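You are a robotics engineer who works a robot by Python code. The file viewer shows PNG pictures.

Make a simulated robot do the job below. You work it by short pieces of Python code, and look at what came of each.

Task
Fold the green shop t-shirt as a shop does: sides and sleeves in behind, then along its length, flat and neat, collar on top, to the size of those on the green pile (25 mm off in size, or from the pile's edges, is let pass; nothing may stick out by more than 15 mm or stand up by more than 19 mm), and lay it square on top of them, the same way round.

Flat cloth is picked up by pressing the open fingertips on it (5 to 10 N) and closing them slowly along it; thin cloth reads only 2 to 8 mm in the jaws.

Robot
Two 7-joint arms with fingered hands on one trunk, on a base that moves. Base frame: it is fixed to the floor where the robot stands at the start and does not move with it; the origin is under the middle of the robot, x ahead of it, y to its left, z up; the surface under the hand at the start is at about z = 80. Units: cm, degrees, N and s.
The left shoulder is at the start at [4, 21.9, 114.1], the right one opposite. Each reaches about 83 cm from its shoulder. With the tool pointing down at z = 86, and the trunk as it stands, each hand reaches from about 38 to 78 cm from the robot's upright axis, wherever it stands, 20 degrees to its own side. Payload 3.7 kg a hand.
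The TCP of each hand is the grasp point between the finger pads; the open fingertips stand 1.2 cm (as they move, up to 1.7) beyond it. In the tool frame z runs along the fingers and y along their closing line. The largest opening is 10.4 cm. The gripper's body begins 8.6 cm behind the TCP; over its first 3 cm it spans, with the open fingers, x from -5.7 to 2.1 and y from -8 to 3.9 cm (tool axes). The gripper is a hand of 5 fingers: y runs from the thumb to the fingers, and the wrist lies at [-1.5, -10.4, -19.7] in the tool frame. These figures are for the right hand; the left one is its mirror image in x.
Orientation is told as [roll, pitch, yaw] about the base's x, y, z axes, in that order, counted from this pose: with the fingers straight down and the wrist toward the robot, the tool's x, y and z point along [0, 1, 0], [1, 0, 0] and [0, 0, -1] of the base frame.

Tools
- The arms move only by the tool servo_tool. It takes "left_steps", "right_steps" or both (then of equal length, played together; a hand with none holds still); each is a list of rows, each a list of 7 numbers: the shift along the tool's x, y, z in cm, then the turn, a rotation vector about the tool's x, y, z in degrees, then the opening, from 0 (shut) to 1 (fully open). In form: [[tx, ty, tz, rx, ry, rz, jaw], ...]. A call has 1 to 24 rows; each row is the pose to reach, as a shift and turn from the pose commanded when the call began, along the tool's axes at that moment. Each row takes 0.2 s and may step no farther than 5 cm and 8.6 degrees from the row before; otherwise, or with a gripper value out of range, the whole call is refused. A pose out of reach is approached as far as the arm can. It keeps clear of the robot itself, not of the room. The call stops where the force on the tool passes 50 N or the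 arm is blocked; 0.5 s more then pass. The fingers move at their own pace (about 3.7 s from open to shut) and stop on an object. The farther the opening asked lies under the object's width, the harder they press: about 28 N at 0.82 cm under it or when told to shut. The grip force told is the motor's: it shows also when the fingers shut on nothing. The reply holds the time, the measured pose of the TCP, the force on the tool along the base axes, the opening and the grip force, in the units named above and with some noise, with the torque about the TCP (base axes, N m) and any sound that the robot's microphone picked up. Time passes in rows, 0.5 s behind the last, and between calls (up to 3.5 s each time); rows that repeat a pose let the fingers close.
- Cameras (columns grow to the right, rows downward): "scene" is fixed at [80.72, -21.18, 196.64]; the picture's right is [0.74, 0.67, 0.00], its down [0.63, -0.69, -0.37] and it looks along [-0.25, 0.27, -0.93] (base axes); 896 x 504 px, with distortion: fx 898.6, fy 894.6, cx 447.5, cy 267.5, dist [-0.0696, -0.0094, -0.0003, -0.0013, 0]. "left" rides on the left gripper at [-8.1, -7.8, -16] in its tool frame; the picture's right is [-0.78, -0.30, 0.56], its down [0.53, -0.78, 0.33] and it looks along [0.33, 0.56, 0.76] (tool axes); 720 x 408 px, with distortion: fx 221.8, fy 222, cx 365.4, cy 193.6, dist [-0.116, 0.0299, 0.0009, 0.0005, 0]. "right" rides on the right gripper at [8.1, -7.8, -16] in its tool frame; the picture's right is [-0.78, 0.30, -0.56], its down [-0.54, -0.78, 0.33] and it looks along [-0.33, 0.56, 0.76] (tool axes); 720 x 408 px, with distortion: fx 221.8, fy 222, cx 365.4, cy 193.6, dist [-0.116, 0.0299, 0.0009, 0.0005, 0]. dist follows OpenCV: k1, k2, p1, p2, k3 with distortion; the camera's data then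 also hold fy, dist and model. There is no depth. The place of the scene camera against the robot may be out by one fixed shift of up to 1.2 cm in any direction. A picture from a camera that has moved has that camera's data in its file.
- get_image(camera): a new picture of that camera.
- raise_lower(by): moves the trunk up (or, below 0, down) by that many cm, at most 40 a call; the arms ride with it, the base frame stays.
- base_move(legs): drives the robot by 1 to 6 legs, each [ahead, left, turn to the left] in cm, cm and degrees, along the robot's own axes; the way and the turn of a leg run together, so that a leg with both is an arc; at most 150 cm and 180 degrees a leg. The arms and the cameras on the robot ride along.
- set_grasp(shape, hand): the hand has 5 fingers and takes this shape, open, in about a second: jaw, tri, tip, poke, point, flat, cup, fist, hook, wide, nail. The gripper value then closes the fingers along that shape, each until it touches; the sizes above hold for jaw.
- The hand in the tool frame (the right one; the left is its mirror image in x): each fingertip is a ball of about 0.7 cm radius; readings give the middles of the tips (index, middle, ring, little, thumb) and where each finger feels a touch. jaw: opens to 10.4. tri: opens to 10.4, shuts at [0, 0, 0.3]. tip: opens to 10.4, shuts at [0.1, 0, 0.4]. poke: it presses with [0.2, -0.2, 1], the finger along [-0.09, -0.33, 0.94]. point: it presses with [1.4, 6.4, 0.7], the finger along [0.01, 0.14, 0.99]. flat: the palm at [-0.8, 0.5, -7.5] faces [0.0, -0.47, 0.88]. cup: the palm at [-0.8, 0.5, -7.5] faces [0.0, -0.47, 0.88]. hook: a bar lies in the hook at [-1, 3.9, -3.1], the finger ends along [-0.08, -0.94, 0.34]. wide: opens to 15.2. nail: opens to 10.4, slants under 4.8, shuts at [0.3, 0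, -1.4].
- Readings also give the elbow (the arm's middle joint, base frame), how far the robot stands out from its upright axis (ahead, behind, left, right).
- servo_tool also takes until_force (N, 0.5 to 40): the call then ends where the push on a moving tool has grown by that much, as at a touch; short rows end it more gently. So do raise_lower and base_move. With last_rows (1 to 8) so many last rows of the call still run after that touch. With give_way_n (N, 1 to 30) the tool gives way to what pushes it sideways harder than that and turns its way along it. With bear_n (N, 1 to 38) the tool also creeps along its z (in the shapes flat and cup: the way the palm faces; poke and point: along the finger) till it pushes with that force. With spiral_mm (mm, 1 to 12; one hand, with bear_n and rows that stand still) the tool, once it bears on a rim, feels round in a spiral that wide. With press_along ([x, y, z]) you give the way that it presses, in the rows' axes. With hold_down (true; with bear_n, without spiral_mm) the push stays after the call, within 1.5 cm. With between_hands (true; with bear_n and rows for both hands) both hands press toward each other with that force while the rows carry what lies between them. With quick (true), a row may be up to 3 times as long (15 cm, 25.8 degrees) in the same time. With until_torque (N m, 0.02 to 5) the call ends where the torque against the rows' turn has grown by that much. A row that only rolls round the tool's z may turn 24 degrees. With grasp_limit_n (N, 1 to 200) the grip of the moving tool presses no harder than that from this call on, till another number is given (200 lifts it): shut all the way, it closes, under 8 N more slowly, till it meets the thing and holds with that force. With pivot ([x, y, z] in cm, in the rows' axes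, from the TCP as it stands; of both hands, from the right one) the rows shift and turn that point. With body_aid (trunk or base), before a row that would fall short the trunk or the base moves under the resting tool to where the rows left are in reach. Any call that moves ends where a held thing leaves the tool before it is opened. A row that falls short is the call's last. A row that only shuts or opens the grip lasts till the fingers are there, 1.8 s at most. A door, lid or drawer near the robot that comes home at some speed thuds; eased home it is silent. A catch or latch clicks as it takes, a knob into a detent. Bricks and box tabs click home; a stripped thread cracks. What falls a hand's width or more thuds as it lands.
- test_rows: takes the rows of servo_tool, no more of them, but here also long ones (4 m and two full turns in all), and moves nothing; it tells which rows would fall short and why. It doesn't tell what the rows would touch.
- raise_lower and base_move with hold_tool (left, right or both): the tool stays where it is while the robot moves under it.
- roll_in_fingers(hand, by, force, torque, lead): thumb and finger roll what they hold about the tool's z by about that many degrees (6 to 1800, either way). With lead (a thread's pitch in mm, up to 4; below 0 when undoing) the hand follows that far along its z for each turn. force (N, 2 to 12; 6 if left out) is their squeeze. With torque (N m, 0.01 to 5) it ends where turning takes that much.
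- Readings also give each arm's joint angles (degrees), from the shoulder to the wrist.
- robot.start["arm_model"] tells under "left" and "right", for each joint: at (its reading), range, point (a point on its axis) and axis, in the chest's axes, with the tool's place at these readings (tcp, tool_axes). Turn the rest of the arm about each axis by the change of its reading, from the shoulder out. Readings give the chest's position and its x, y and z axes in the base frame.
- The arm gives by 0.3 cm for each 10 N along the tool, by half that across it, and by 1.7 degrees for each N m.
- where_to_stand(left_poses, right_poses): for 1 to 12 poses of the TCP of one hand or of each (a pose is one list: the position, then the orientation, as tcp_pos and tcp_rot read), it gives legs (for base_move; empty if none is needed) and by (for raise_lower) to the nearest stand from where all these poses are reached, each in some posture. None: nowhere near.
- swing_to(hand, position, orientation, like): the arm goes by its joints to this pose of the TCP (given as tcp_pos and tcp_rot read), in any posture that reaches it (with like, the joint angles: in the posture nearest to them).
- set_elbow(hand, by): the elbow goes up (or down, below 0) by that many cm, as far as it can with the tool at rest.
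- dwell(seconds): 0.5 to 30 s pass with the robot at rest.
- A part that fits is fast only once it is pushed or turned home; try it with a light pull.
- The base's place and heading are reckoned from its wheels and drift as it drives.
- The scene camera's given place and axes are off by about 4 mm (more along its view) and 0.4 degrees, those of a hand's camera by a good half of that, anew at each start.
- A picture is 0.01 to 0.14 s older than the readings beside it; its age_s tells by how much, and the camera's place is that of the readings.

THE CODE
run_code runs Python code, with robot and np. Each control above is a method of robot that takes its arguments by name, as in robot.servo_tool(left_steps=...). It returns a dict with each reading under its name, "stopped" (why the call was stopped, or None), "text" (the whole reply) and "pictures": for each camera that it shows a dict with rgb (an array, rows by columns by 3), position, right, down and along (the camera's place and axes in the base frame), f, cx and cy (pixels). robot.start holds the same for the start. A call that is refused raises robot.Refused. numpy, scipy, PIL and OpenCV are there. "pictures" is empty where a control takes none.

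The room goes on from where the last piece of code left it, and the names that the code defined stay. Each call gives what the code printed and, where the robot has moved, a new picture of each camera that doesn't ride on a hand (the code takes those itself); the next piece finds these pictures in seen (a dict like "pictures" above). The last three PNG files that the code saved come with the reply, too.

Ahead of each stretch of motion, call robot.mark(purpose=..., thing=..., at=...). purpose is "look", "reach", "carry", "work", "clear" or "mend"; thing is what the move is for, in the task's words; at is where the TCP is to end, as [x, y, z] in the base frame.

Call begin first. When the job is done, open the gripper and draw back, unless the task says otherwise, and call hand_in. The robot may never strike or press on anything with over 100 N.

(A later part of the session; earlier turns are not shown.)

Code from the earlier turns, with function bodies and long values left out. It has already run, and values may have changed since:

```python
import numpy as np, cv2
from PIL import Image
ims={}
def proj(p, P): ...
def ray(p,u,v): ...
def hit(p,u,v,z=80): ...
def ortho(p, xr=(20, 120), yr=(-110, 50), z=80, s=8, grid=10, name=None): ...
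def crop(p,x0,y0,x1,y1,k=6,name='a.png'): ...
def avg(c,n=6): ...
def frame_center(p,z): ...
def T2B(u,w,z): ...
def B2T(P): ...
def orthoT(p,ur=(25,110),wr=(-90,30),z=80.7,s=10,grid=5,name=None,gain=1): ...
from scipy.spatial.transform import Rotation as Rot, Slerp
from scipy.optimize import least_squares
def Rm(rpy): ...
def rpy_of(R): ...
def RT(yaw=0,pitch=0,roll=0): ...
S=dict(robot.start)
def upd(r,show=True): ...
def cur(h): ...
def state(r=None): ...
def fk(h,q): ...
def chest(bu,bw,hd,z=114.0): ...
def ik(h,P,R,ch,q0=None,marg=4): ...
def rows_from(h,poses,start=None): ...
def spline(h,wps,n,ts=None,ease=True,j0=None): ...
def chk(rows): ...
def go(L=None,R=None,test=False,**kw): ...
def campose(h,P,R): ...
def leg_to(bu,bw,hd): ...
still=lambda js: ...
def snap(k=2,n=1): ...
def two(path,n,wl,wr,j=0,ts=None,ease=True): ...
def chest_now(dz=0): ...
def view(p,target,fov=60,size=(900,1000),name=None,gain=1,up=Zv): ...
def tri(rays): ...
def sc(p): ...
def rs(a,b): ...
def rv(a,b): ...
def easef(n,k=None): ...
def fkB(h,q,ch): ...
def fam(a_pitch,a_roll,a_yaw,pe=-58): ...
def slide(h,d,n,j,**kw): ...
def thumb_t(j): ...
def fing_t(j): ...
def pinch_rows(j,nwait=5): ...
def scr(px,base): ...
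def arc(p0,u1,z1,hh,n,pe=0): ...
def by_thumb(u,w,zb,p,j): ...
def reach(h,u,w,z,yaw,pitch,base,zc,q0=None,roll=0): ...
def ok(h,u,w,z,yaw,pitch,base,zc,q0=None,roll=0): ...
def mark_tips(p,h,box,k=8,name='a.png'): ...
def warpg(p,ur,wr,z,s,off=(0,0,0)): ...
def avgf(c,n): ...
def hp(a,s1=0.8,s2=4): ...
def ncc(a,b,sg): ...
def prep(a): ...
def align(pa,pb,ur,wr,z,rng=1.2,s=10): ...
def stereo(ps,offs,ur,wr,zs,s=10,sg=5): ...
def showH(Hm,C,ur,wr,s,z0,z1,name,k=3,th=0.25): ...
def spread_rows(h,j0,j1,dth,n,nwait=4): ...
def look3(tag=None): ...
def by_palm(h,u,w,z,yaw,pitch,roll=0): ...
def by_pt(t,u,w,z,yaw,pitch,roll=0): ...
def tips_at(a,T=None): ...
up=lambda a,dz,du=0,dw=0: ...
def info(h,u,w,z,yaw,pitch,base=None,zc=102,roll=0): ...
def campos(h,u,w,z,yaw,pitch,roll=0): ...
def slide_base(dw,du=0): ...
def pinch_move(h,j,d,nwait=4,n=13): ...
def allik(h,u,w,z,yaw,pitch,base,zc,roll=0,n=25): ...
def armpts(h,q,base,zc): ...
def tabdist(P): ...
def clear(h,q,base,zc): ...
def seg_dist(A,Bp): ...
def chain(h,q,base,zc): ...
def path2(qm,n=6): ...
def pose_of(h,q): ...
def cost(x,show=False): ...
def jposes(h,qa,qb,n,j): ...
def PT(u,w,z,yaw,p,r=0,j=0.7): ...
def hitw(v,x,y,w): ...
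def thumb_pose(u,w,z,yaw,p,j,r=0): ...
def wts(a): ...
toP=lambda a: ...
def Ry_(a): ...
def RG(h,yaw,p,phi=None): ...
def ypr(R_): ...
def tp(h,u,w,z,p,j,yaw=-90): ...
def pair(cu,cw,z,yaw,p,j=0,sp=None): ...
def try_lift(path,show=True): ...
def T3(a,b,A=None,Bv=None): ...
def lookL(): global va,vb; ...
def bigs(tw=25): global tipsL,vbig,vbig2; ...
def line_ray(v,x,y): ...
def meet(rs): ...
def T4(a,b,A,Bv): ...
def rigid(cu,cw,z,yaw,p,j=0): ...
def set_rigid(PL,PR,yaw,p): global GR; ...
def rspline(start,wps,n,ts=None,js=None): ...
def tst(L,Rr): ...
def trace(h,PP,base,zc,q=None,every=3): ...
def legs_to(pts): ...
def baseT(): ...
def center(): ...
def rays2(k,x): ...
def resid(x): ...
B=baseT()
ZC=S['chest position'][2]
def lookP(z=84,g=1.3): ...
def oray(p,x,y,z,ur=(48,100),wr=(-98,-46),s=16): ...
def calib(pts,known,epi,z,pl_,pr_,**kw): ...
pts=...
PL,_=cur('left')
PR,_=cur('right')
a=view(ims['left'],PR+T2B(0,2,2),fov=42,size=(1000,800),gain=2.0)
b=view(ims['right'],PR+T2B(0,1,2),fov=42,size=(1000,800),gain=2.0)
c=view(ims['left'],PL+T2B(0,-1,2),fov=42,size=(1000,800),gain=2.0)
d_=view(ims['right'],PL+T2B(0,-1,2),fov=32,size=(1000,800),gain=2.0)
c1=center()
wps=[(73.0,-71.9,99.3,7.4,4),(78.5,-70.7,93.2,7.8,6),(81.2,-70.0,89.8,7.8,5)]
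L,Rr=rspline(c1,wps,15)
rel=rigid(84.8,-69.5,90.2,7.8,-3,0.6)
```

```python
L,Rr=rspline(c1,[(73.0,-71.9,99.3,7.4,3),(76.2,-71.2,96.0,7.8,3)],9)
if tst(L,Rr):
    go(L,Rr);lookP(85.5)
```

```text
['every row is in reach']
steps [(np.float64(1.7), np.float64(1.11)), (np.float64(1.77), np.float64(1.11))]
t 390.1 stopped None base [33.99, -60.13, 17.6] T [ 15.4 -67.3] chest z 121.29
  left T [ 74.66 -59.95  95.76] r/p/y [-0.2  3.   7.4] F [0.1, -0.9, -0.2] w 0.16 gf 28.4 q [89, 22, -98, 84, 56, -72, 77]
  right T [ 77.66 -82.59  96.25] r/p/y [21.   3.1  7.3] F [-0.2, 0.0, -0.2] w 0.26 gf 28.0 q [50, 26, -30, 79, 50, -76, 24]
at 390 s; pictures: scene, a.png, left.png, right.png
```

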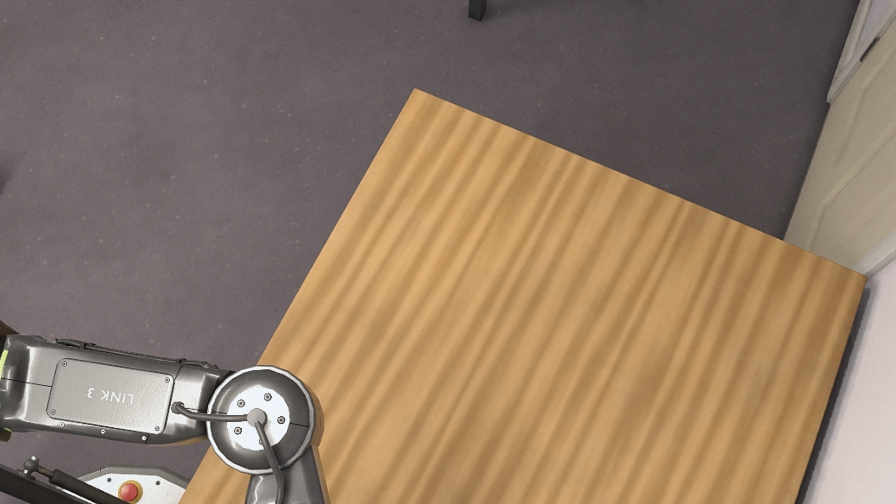

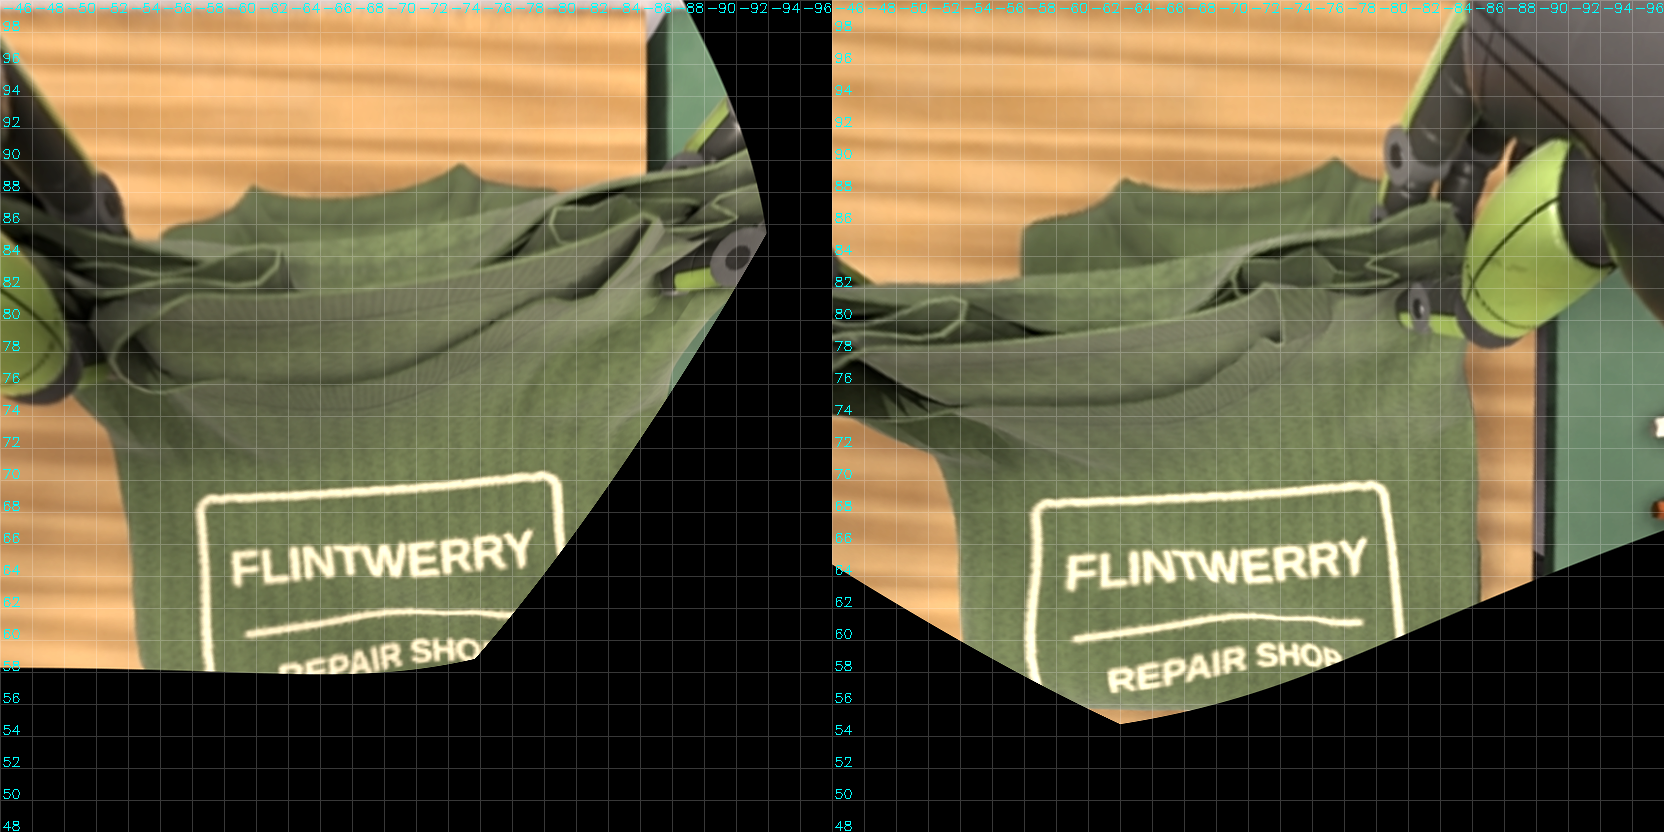

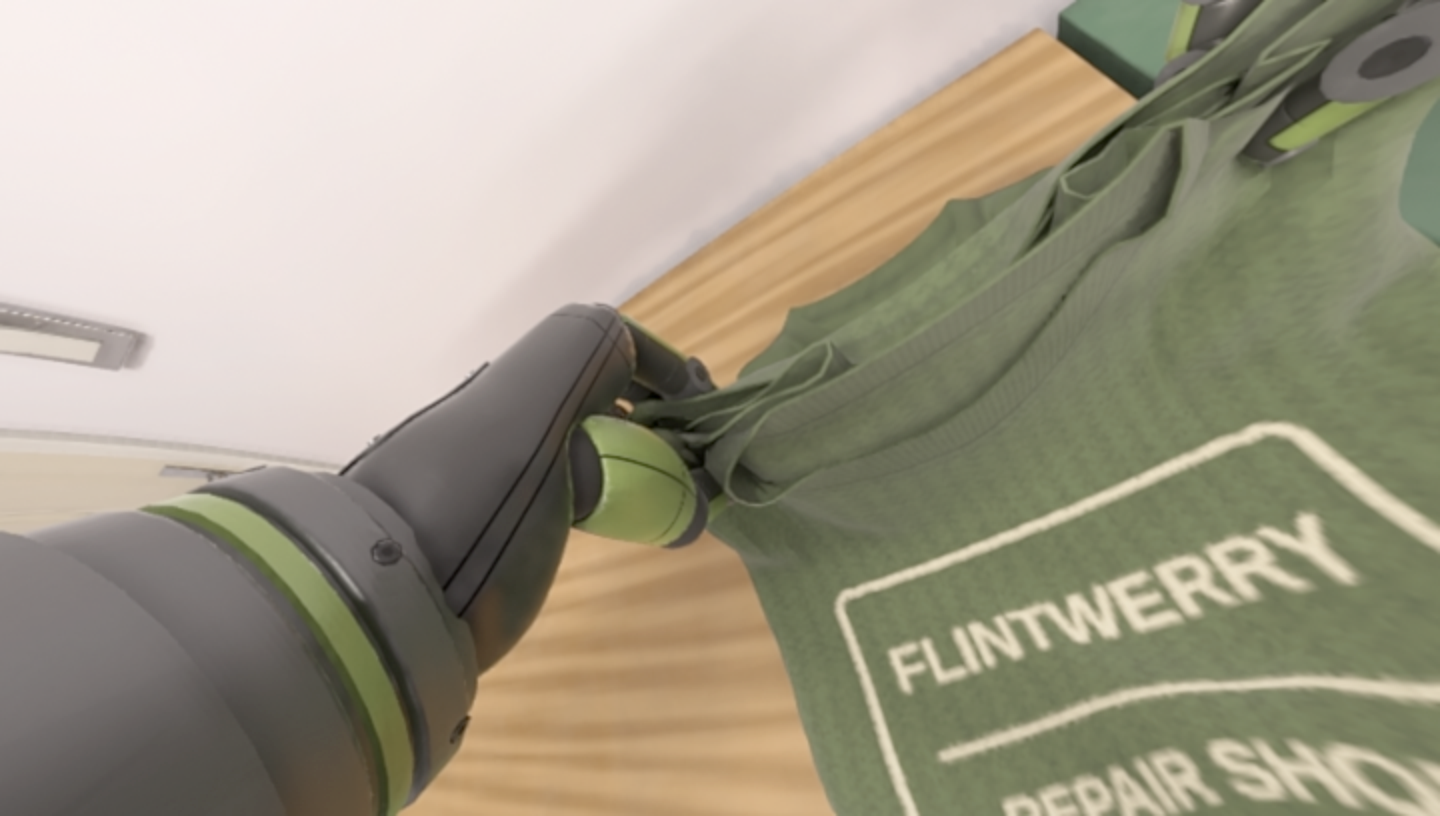

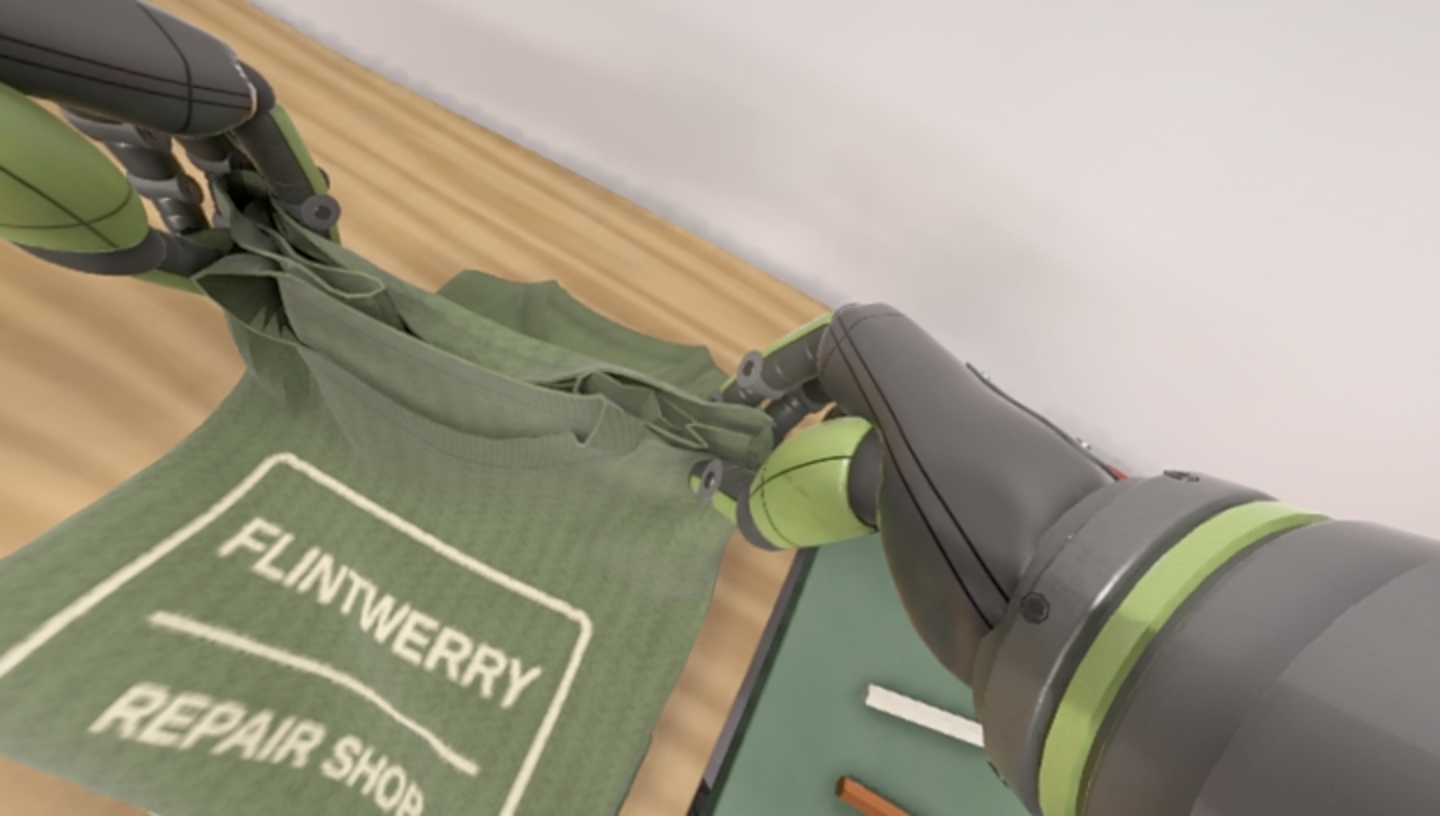

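```python
pts={'tipL':((253,184),(1125,178)),'tipR':((460,164),(1335,157)),
'frTL':((203,501),(1039,506)),'frTR':((553,478),(1382,488)),'lineL':((247,634),(1074,639)),'F':((237,585),(1070,589)),'Ytop':((532,533),(1365,540)),'W':((398,579),(1234,584)),'edgeL':((131,560),(959,565))}
xc=calib(pts,{'tipL':83,'tipR':83},['frTL','frTR','lineL','F','Ytop'],85.5,ims['left'],ims['right'])
def corr(p,x,sgn):
    Rc=Rot.from_rotvec(sgn*x[:3],degrees=True).as_matrix();q=dict(p)
    q['position']=p['position']+sgn*x[3:]
    for k in('right','down','along'): q[k]=Rc@p[k]
    return q
cl,cr=corr(ims['left'],xc,-1),corr(ims['right'],xc,1)
ur,wr=(54,80),(-88,-54);zs=np.arange(82,94,0.1)
Hm,C=stereo([cl,cr],[(0,0,0),(0,0,0)],ur,wr,zs,sg=8);showH(Hm,C,ur,wr,10,83,92,'a.png',k=3,th=0.35)
```

```text
[ 0.61  0.31  0.27  0.05  0.41 -0.16]
   tipL [ 90.5 -61.9  82.9] 0.04
   tipR [ 91.9 -76.2  82.9] 0.01
   frTL [ 68.6 -60.4  88.3] 0.02
   frTR [ 69.8 -79.9  88.9] 0.03
   lineL [ 61.4 -63.   89.1] 0.01
   F [ 64.  -62.3  88.5] 0.0
   Ytop [ 66.8 -78.9  88.3] 0.03
   W [ 64.1 -71.3  87.9] 0.02
   edgeL [ 65.5 -57.   89.5] 0.02
at 390 s; pictures: a.png
```

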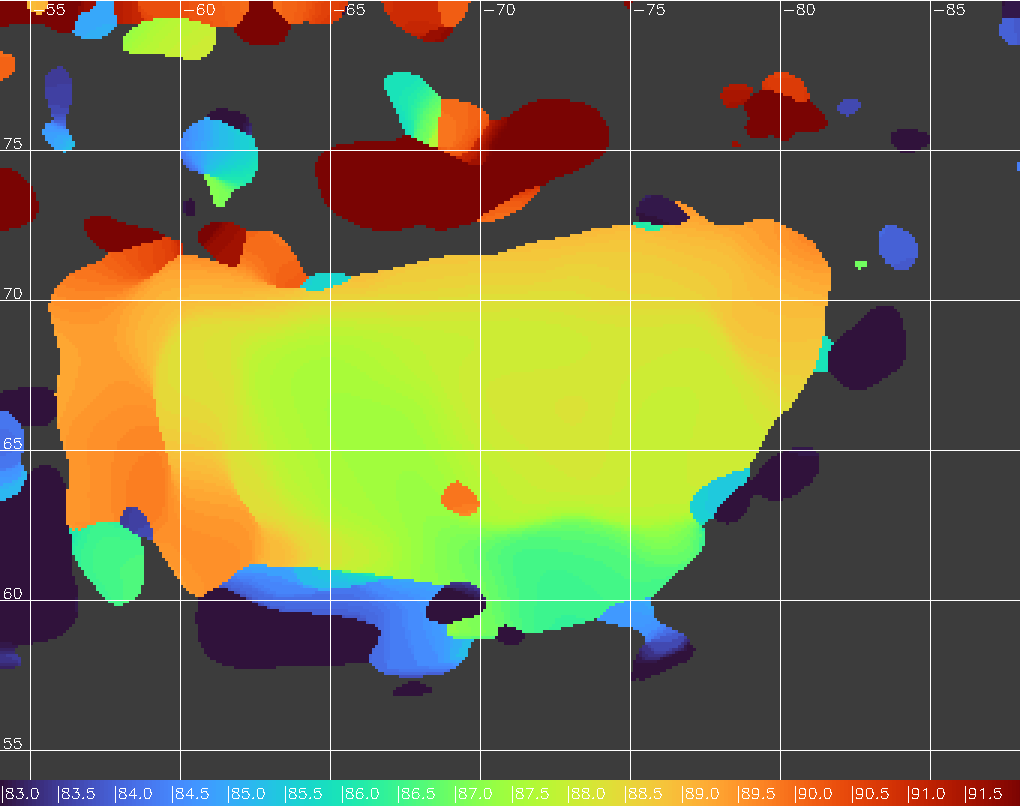

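```python
c1=center()
L,Rr=rspline(c1,[(79.2,-70.9,92.6,7.8,5),(81.6,-70.6,89.6,7.8,5)],9)
if tst(L,Rr):
    go(L,Rr);lookP(86.5)
```

```text
['every row is in reach']
steps [(np.float64(1.34), np.float64(0.7)), (np.float64(1.36), np.float64(0.7))]
t 392.7 stopped None base [33.99, -60.13, 17.6] T [ 15.4 -67.3] chest z 121.36
  left T [ 80.06 -59.25  89.4 ] r/p/y [-0.1  5.   8.2] F [0.1, -0.8, -0.2] w 0.16 gf 27.8 q [82, 14, -99, 61, 58, -61, 67]
  right T [ 83.22 -81.86  89.83] r/p/y [20.8  5.   7.9] F [-0.3, -0.1, 0.0] w 0.26 gf 28.2 q [57, 16, -32, 51, 50, -64, 11]
at 393 s; pictures: scene, a.png, left.png, right.png
```

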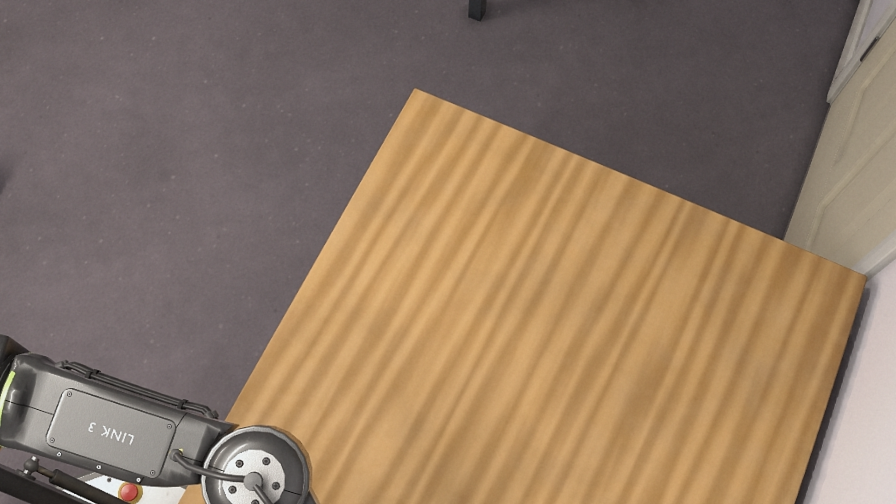

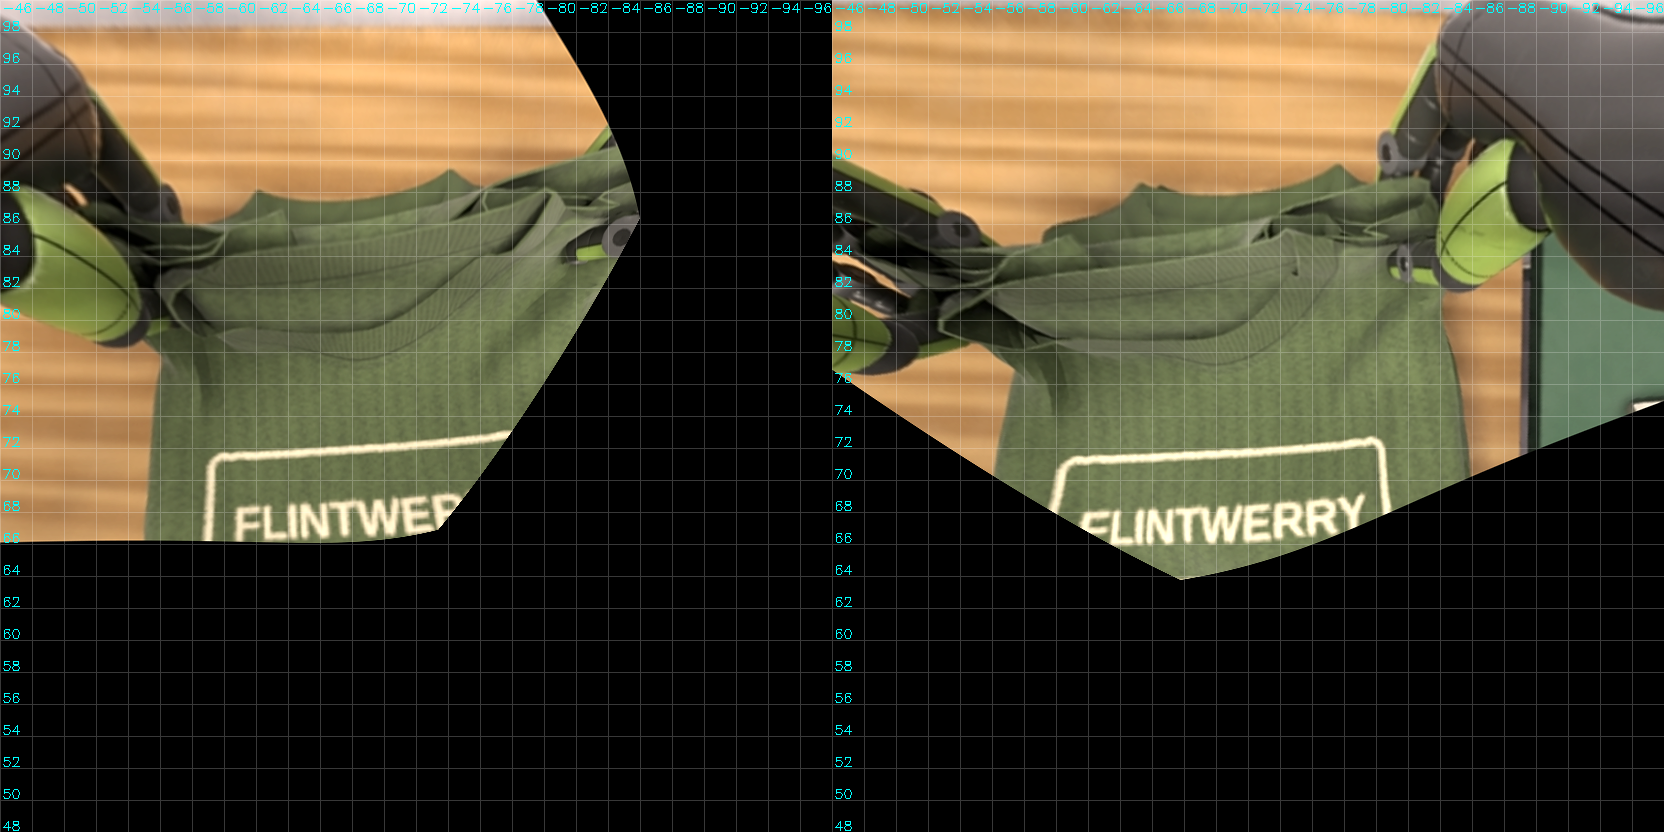

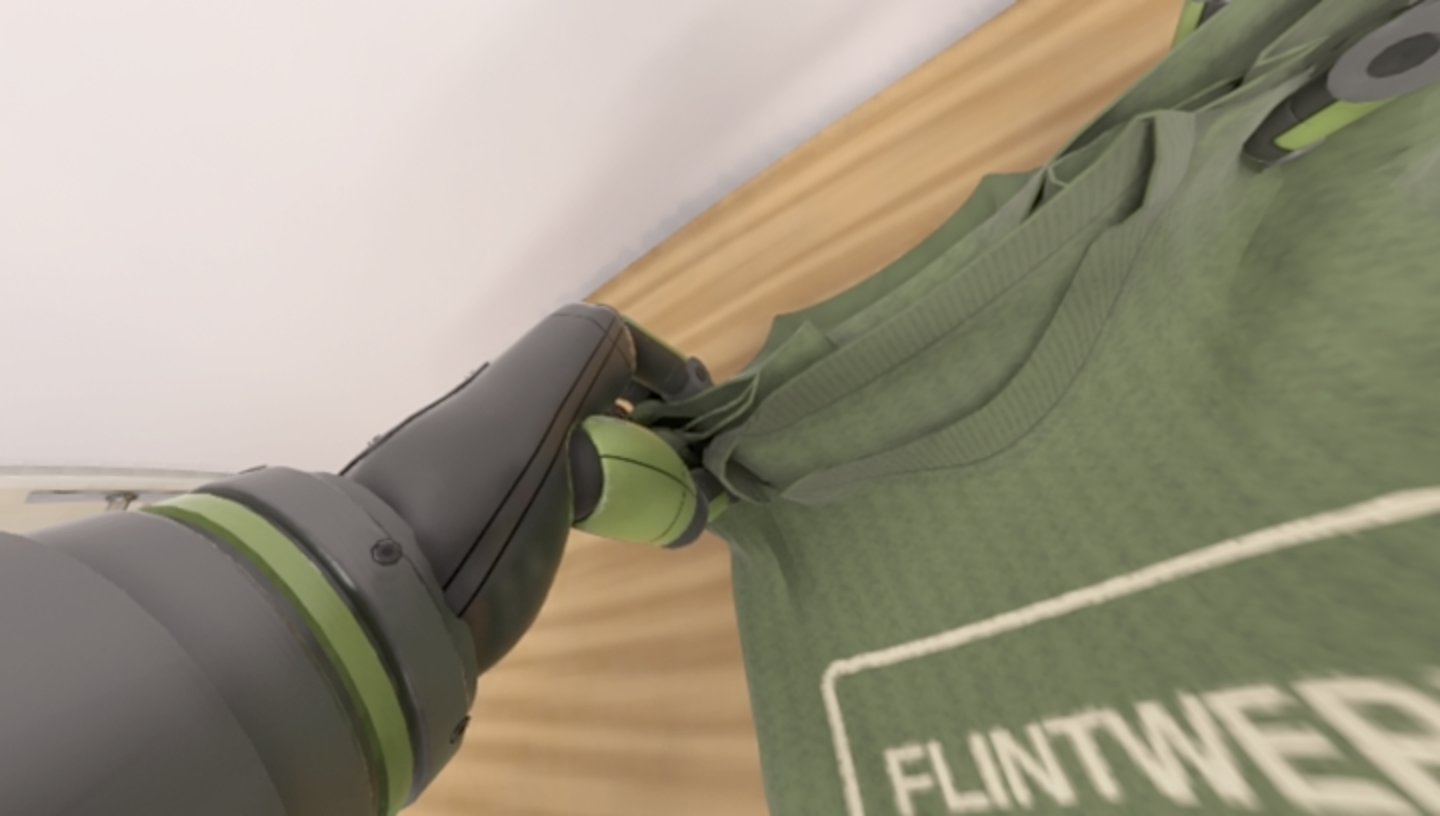

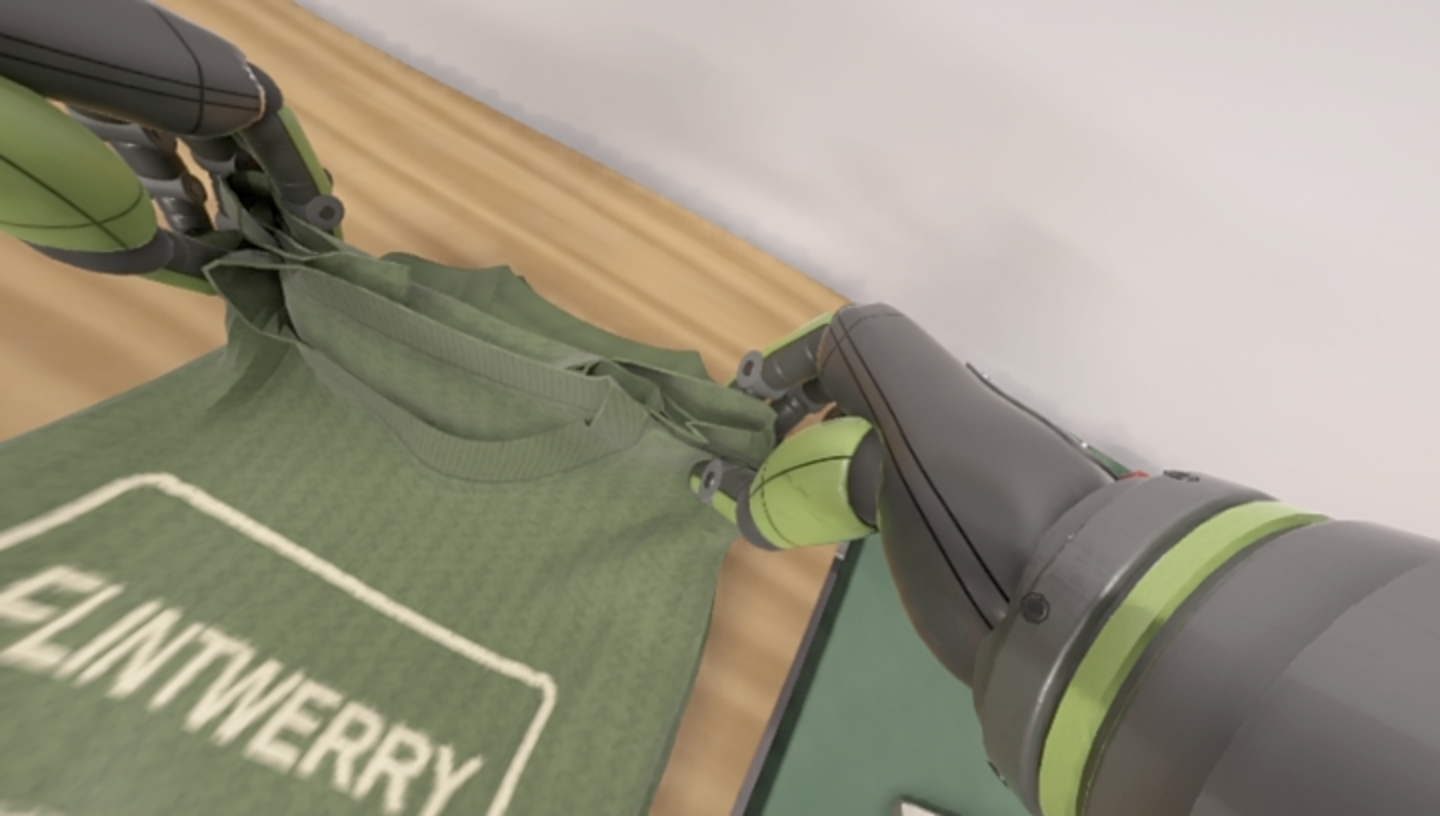

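```python
c1=center()
robot.mark(purpose='clear',thing='folded green t-shirt: let its collar end down on the pile',at=[float(x) for x in T2B(84,-58.8,90)])
L,Rr=rspline(c1+[0],[(82.6,-70.5,89.6,7.8,3,0.2),(85.3,-70.2,90.0,7.8,-4,0.62)],13,ts=[0.32,1])
if tst(L,Rr):
    go(L,Rr);lookP(85.5)
    print(B2T(S['left_elbow']),B2T(S['right_elbow']))
```

```text
['every row is in reach']
steps [(np.float64(0.44), np.float64(1.14)), (np.float64(0.43), np.float64(1.14))]
t 396.0 stopped None base [33.99, -60.13, 17.6] T [ 15.4 -67.3] chest z 121.36
  left T [ 83.94 -59.05  89.73] r/p/y [ 0.1 -3.9  7.6] F [0.3, -0.7, -0.1] w 6.42 gf 0.1 q [81, 12, -100, 57, 49, -55, 70]
  right T [ 86.76 -81.55  90.23] r/p/y [21.1 -3.6  8.1] F [0.0, -0.3, 0.3] w 6.27 gf 0.1 q [58, 14, -30, 44, 51, -54, 3]
[ 50.16725261 -40.40622806 116.31      ] [ 47.04458094 -95.6150799  106.4       ]
at 396 s; pictures: scene, a.png, left.png, right.png
```

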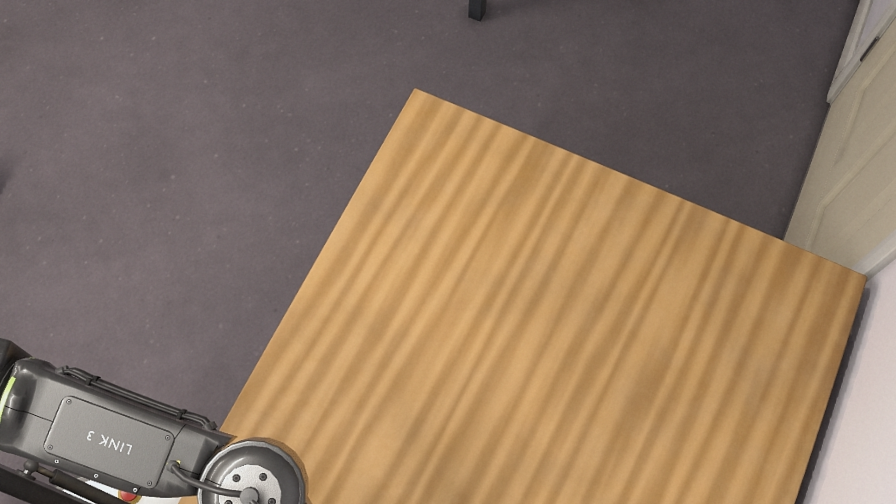

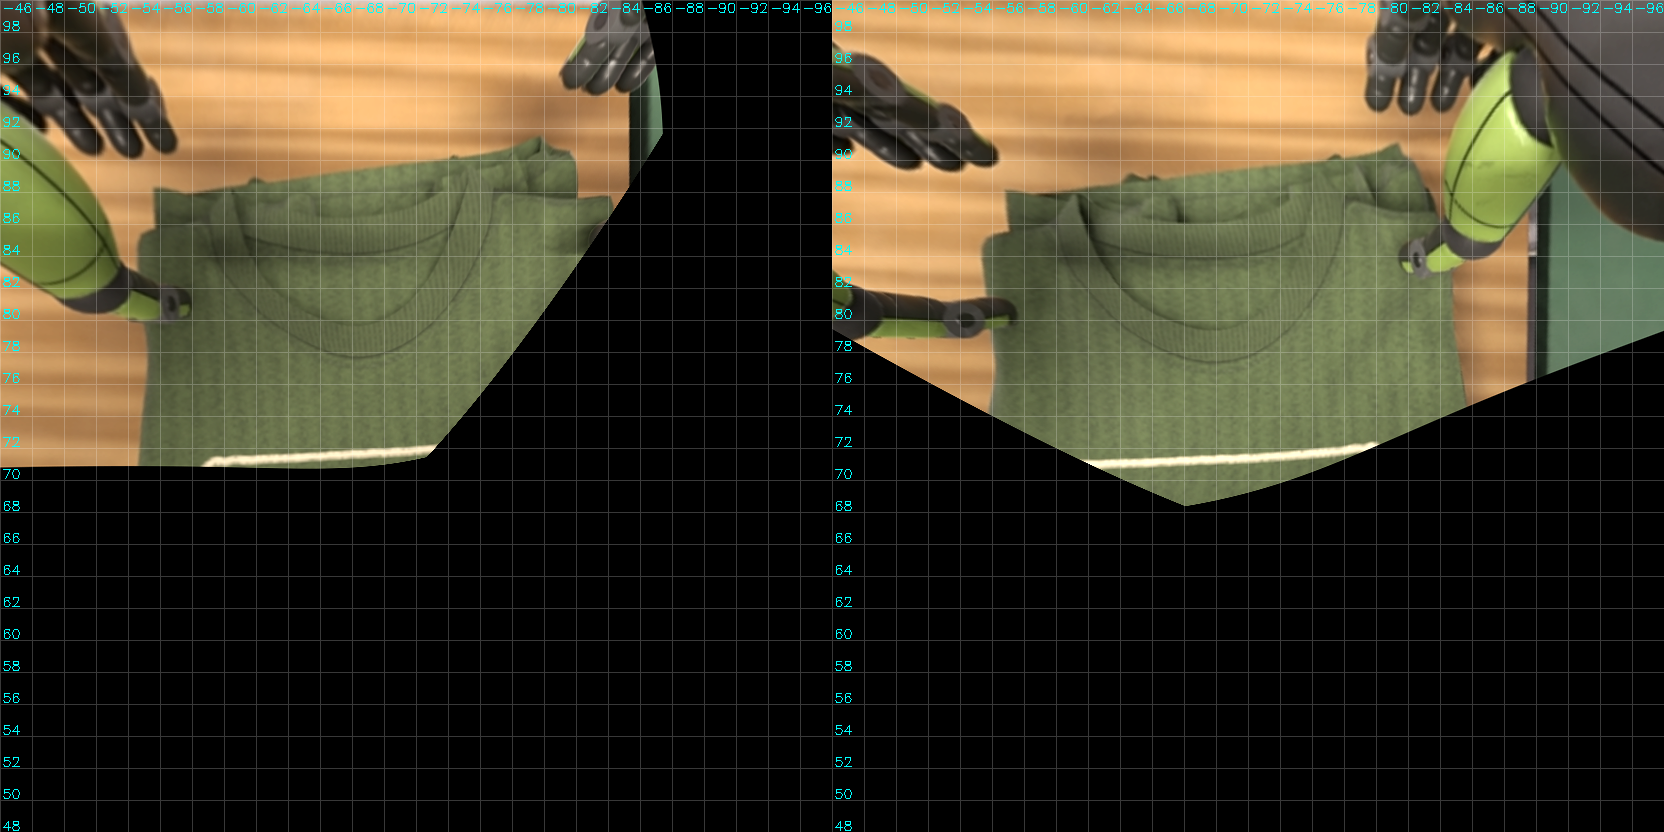

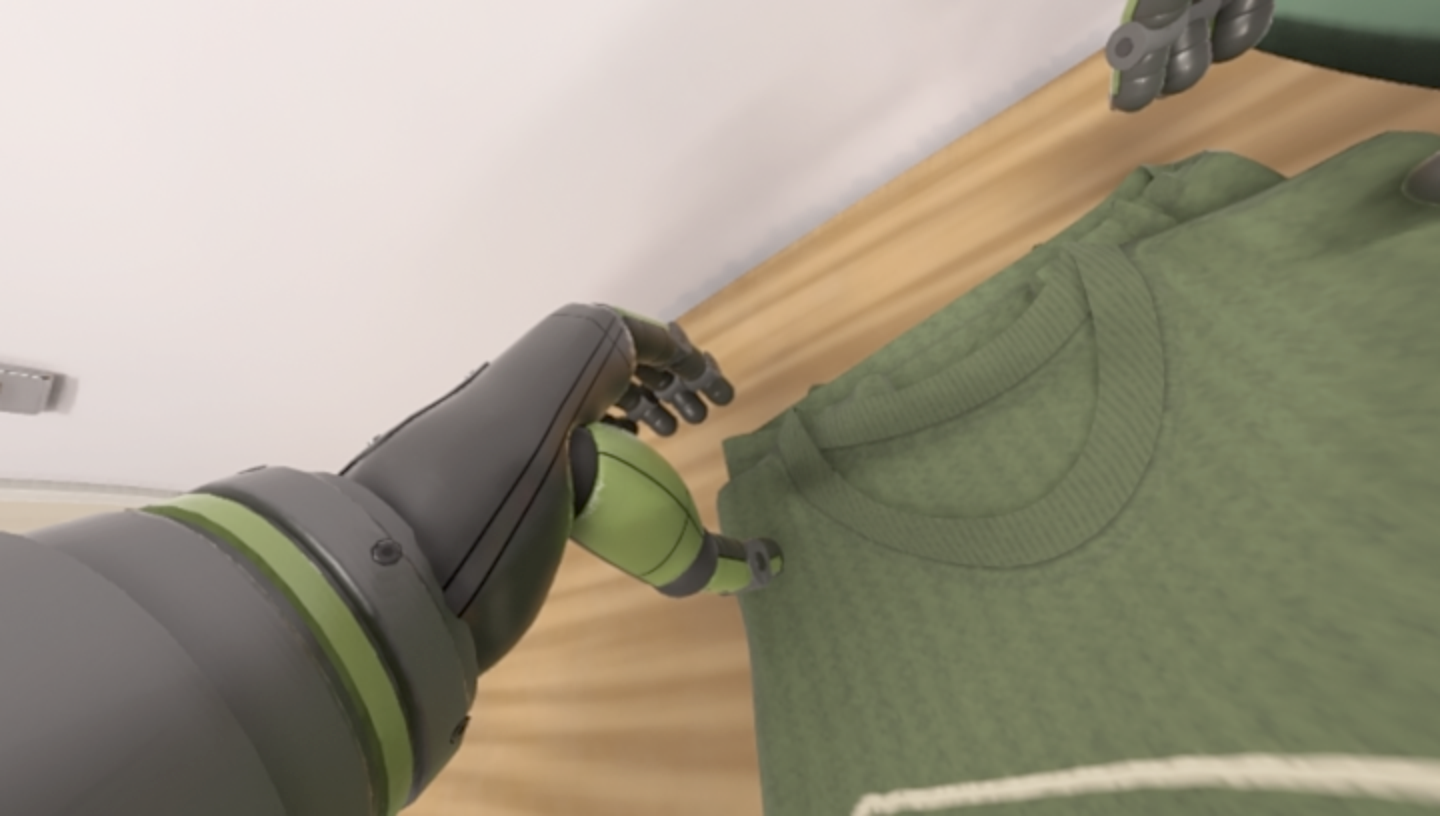

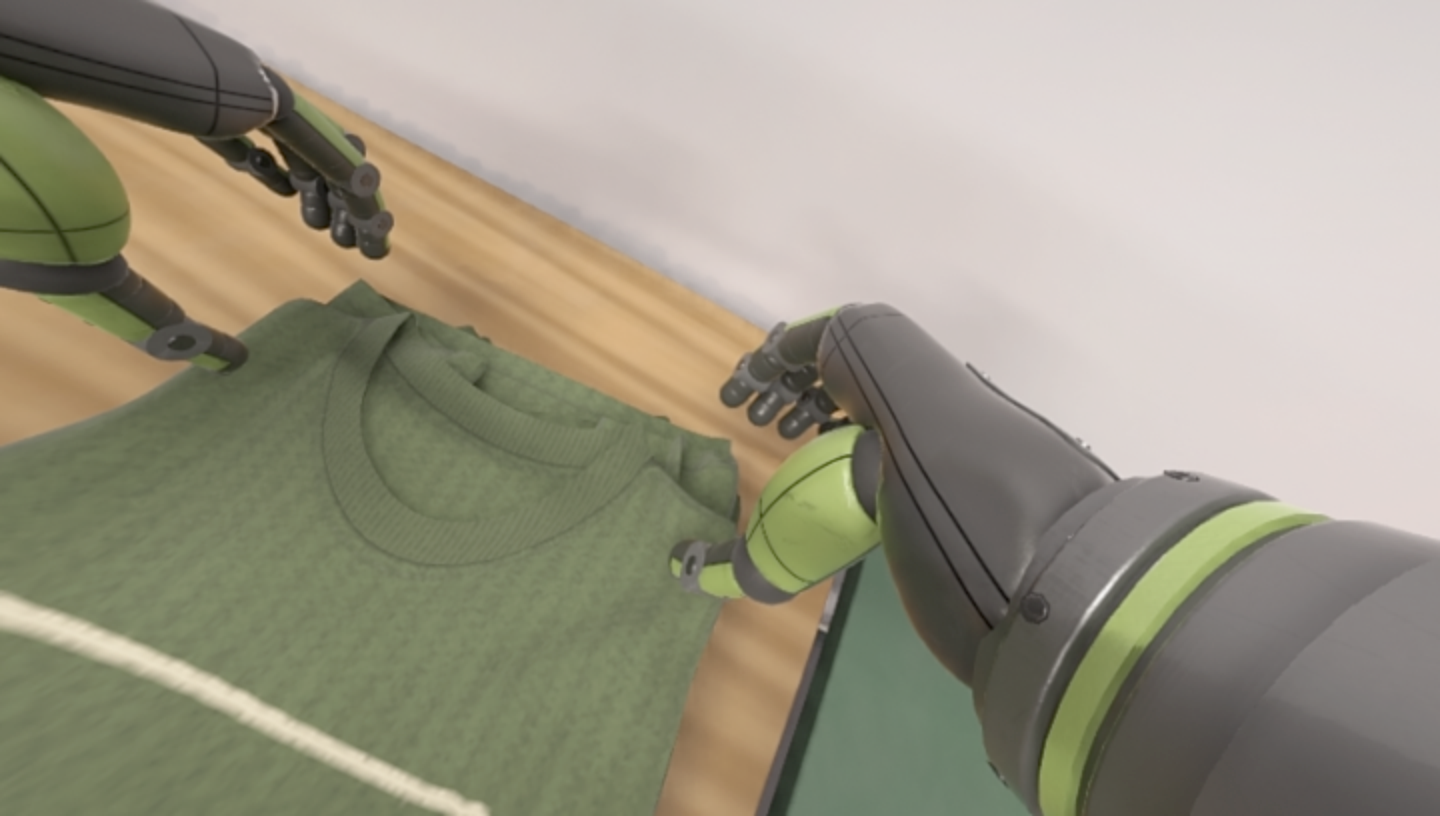

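```python
pts={'tipL':((257,178),(1131,174)),'tipR':((455,155),(1335,155)),'hemL':((154,187),(1005,191)),'shL':((139,240),(984,240)),'cTipL':((224,191),(1074,194)),'cTipR':((470,167),(1322,167)),'cbaseR':((494,195),(1347,202)),'neck':((357,325),(1214,329)),'hemR':((541,137),(1397,144)),'flapL':((322,196),(1171,198))}
xc=calib(pts,{'tipL':83,'tipR':83},['hemL','cTipL','cbaseR','hemR','flapL'],85.5,ims['left'],ims['right'])
cl,cr=corr(ims['left'],xc,-1),corr(ims['right'],xc,1)
ur,wr=(68,96),(-88,-52);zs=np.arange(79,92,0.1)
Hm,C=stereo([cl,cr],[(0,0,0),(0,0,0)],ur,wr,zs,sg=7);showH(Hm,C,ur,wr,10,82,90,'a.png',k=3,th=0.3)
orthoT(cr,(66,96),(-90,-52),z=86,s=28,grid=2,gain=1.4,name='b.png')
for h in('left','right'):
    P,R=cur(h);print(h,[B2T(P+R@np.array(t)).round(1).tolist() for t in S[h+'_fingertips']])
```

```text
[ 0.52  0.02  0.71  0.01  0.41 -0.06]
   tipL [ 90.3 -62.1  83.1] 0.04
   tipR [ 92.1 -76.2  82.7] 0.03
   hemL [ 87.6 -57.   86.5] 0.03
   shL [ 84.4 -56.3  86.8] 0.06
   cTipL [ 87.5 -61.   86.3] 0.0
   cTipR [ 89.3 -76.   85.8] 0.16
   cbaseR [ 87.4 -77.5  85.7] 0.03
   neck [ 79.6 -68.9  84.9] 0.05
   hemR [ 91.1 -80.6  85.6] 0.02
   flapL [ 87.3 -66.9  86.1] 0.06
left [[87.9, -59.1, 89.6], [87.7, -57.5, 89.7], [87.4, -55.8, 90.0], [87.4, -54.2, 91.2], [79.9, -59.6, 89.2]]
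right [[90.5, -80.4, 90.3], [90.8, -81.9, 89.7], [91.1, -83.5, 89.5], [91.6, -85.4, 90.1], [82.8, -82.0, 89.7]]
at 396 s; pictures: a.png, b.png
```

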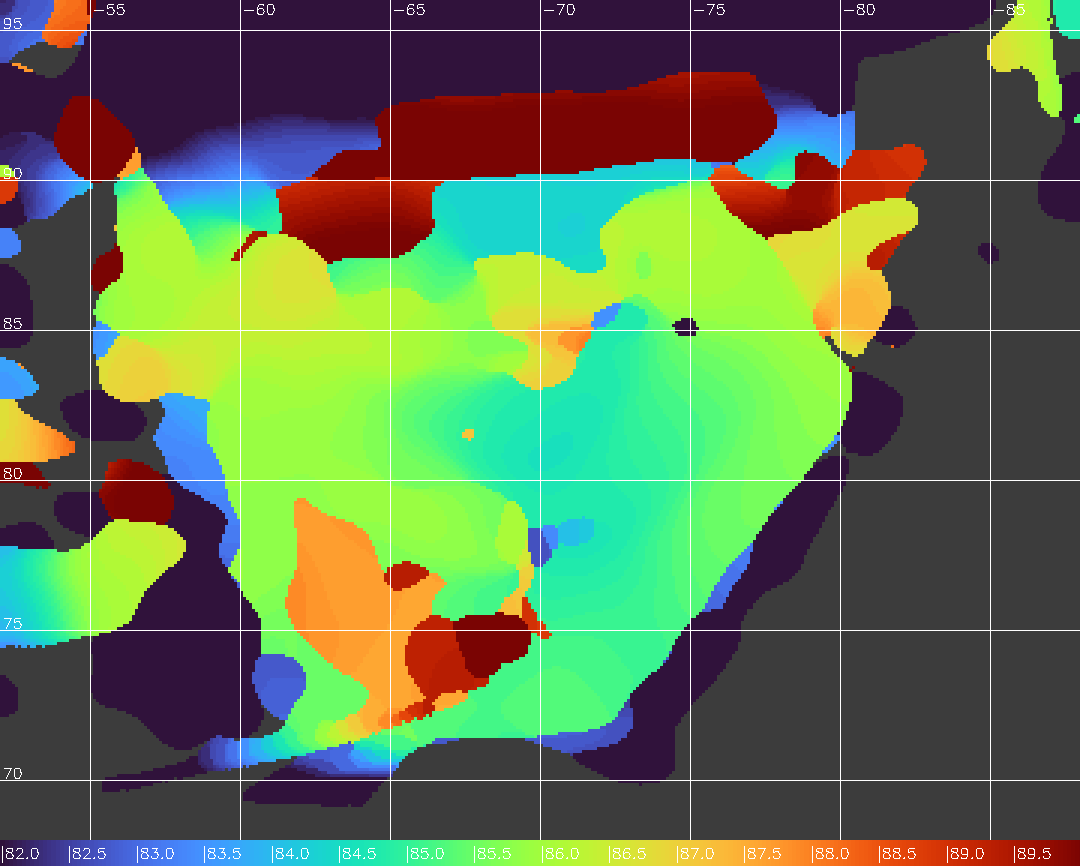

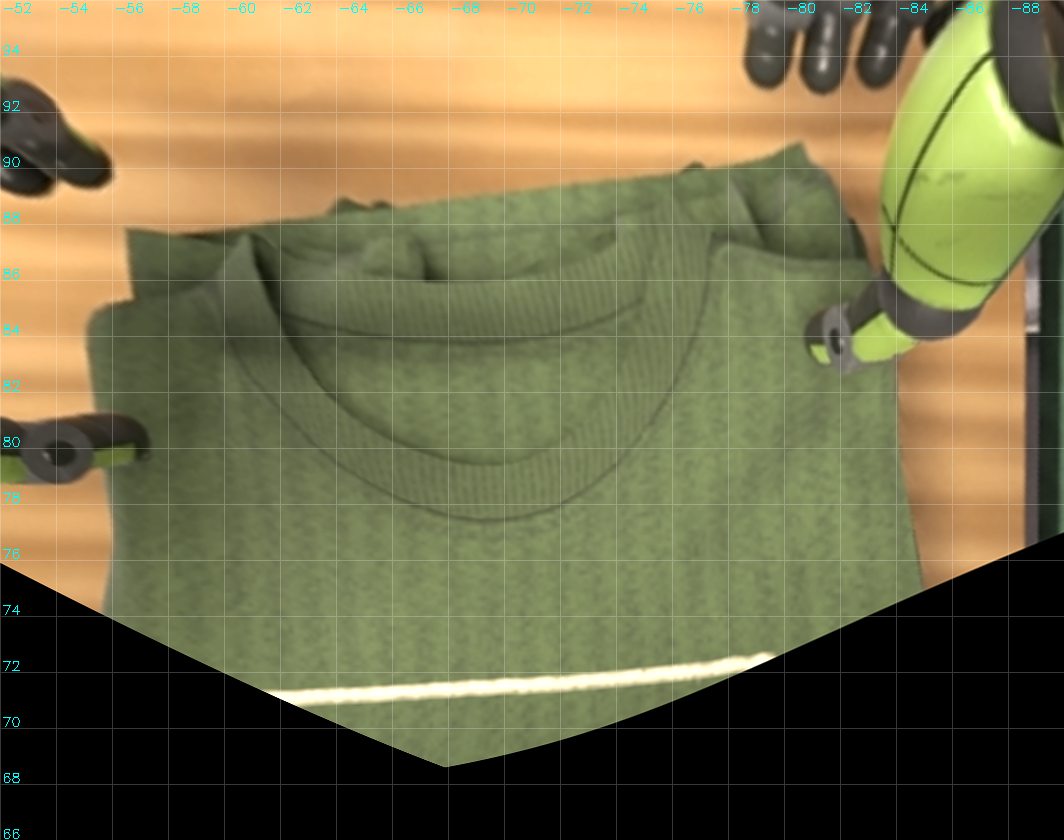

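```python
def thp(u,w,z,yaw,p,r,j): return by_pt(thumb_t(j),u,w,z,yaw,p,r)+[j]
robot.mark(purpose='work',thing='folded green t-shirt: slide its collar half forward over the hem',at=[float(x) for x in T2B(87.5,-59,87)])
Lw=[thp(80.8,-59.6,87.5,6,-14,0,0.58),thp(81.0,-59.6,85.5,6,-20,0,0.55)]
Rw=[thp(83.0,-80.9,88,6,-14,17,0.58),thp(83.1,-80.6,85.6,6,-20,12,0.55)]
L=spline('left',Lw,7);Rr=spline('right',Rw,7)
if tst(L,Rr):
    go(L,Rr)
    r=robot.servo_tool(left_steps=still([0.55]*6),right_steps=still([0.55]*6),bear_n=2);upd(r)
    print(S['left_mean force'],S['right_mean force'])
    for h in('left','right'):
        P,R=cur(h);print(h,[B2T(P+R@np.array(t)).round(1).tolist() for t in S[h+'_fingertips']])
    lookP(85.5);p0=dict(ims)
```

```text
['every row is in reach']
steps [(np.float64(0.76), np.float64(3.32)), (np.float64(0.9), np.float64(3.98))]
t 397.9 stopped None base [33.99, -60.14, 17.6] T [ 15.4 -67.3] chest z 121.28
  left T [ 84.15 -59.17  87.09] r/p/y [  0.  -19.9   6.1] F [-0.5, -0.6, 3.1] w 5.77 gf 0.1 q [76, 14, -105, 65, 21, -53, 94]
  right T [ 86.35 -80.22  87.39] r/p/y [ 12.1 -20.3   5.7] F [0.4, -1.4, 4.8] w 5.67 gf 0.1 q [44, 15, -32, 62, 28, -38, 18]
t 399.6 stopped None base [33.99, -60.13, 17.6] T [ 15.4 -67.3] chest z 121.29
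  left T [ 84.11 -59.15  87.1 ] r/p/y [  0.  -19.9   6.1] F [0.4, 0.2, 2.4] w 5.75 gf 0.1 q [76, 15, -105, 66, 20, -53, 94]
  right T [ 86.33 -80.24  87.5 ] r/p/y [ 12.  -20.3   5.7] F [1.2, -0.5, 2.8] w 5.72 gf 0.0 q [44, 15, -32, 63, 28, -38, 18]
[0.08, -0.03, 2.47] [1.19, -0.73, 3.49]
left [[87.7, -59.4, 87.9], [87.5, -57.7, 88.0], [87.2, -56.0, 88.3], [86.9, -54.6, 89.5], [80.8, -59.5, 85.6]]
right [[89.7, -79.2, 88.5], [90.0, -80.9, 88.2], [90.3, -82.6, 88.3], [90.1, -84.3, 89.1], [82.9, -80.6, 85.9]]
at 400 s; pictures: scene, a.png, left.png, right.png
```

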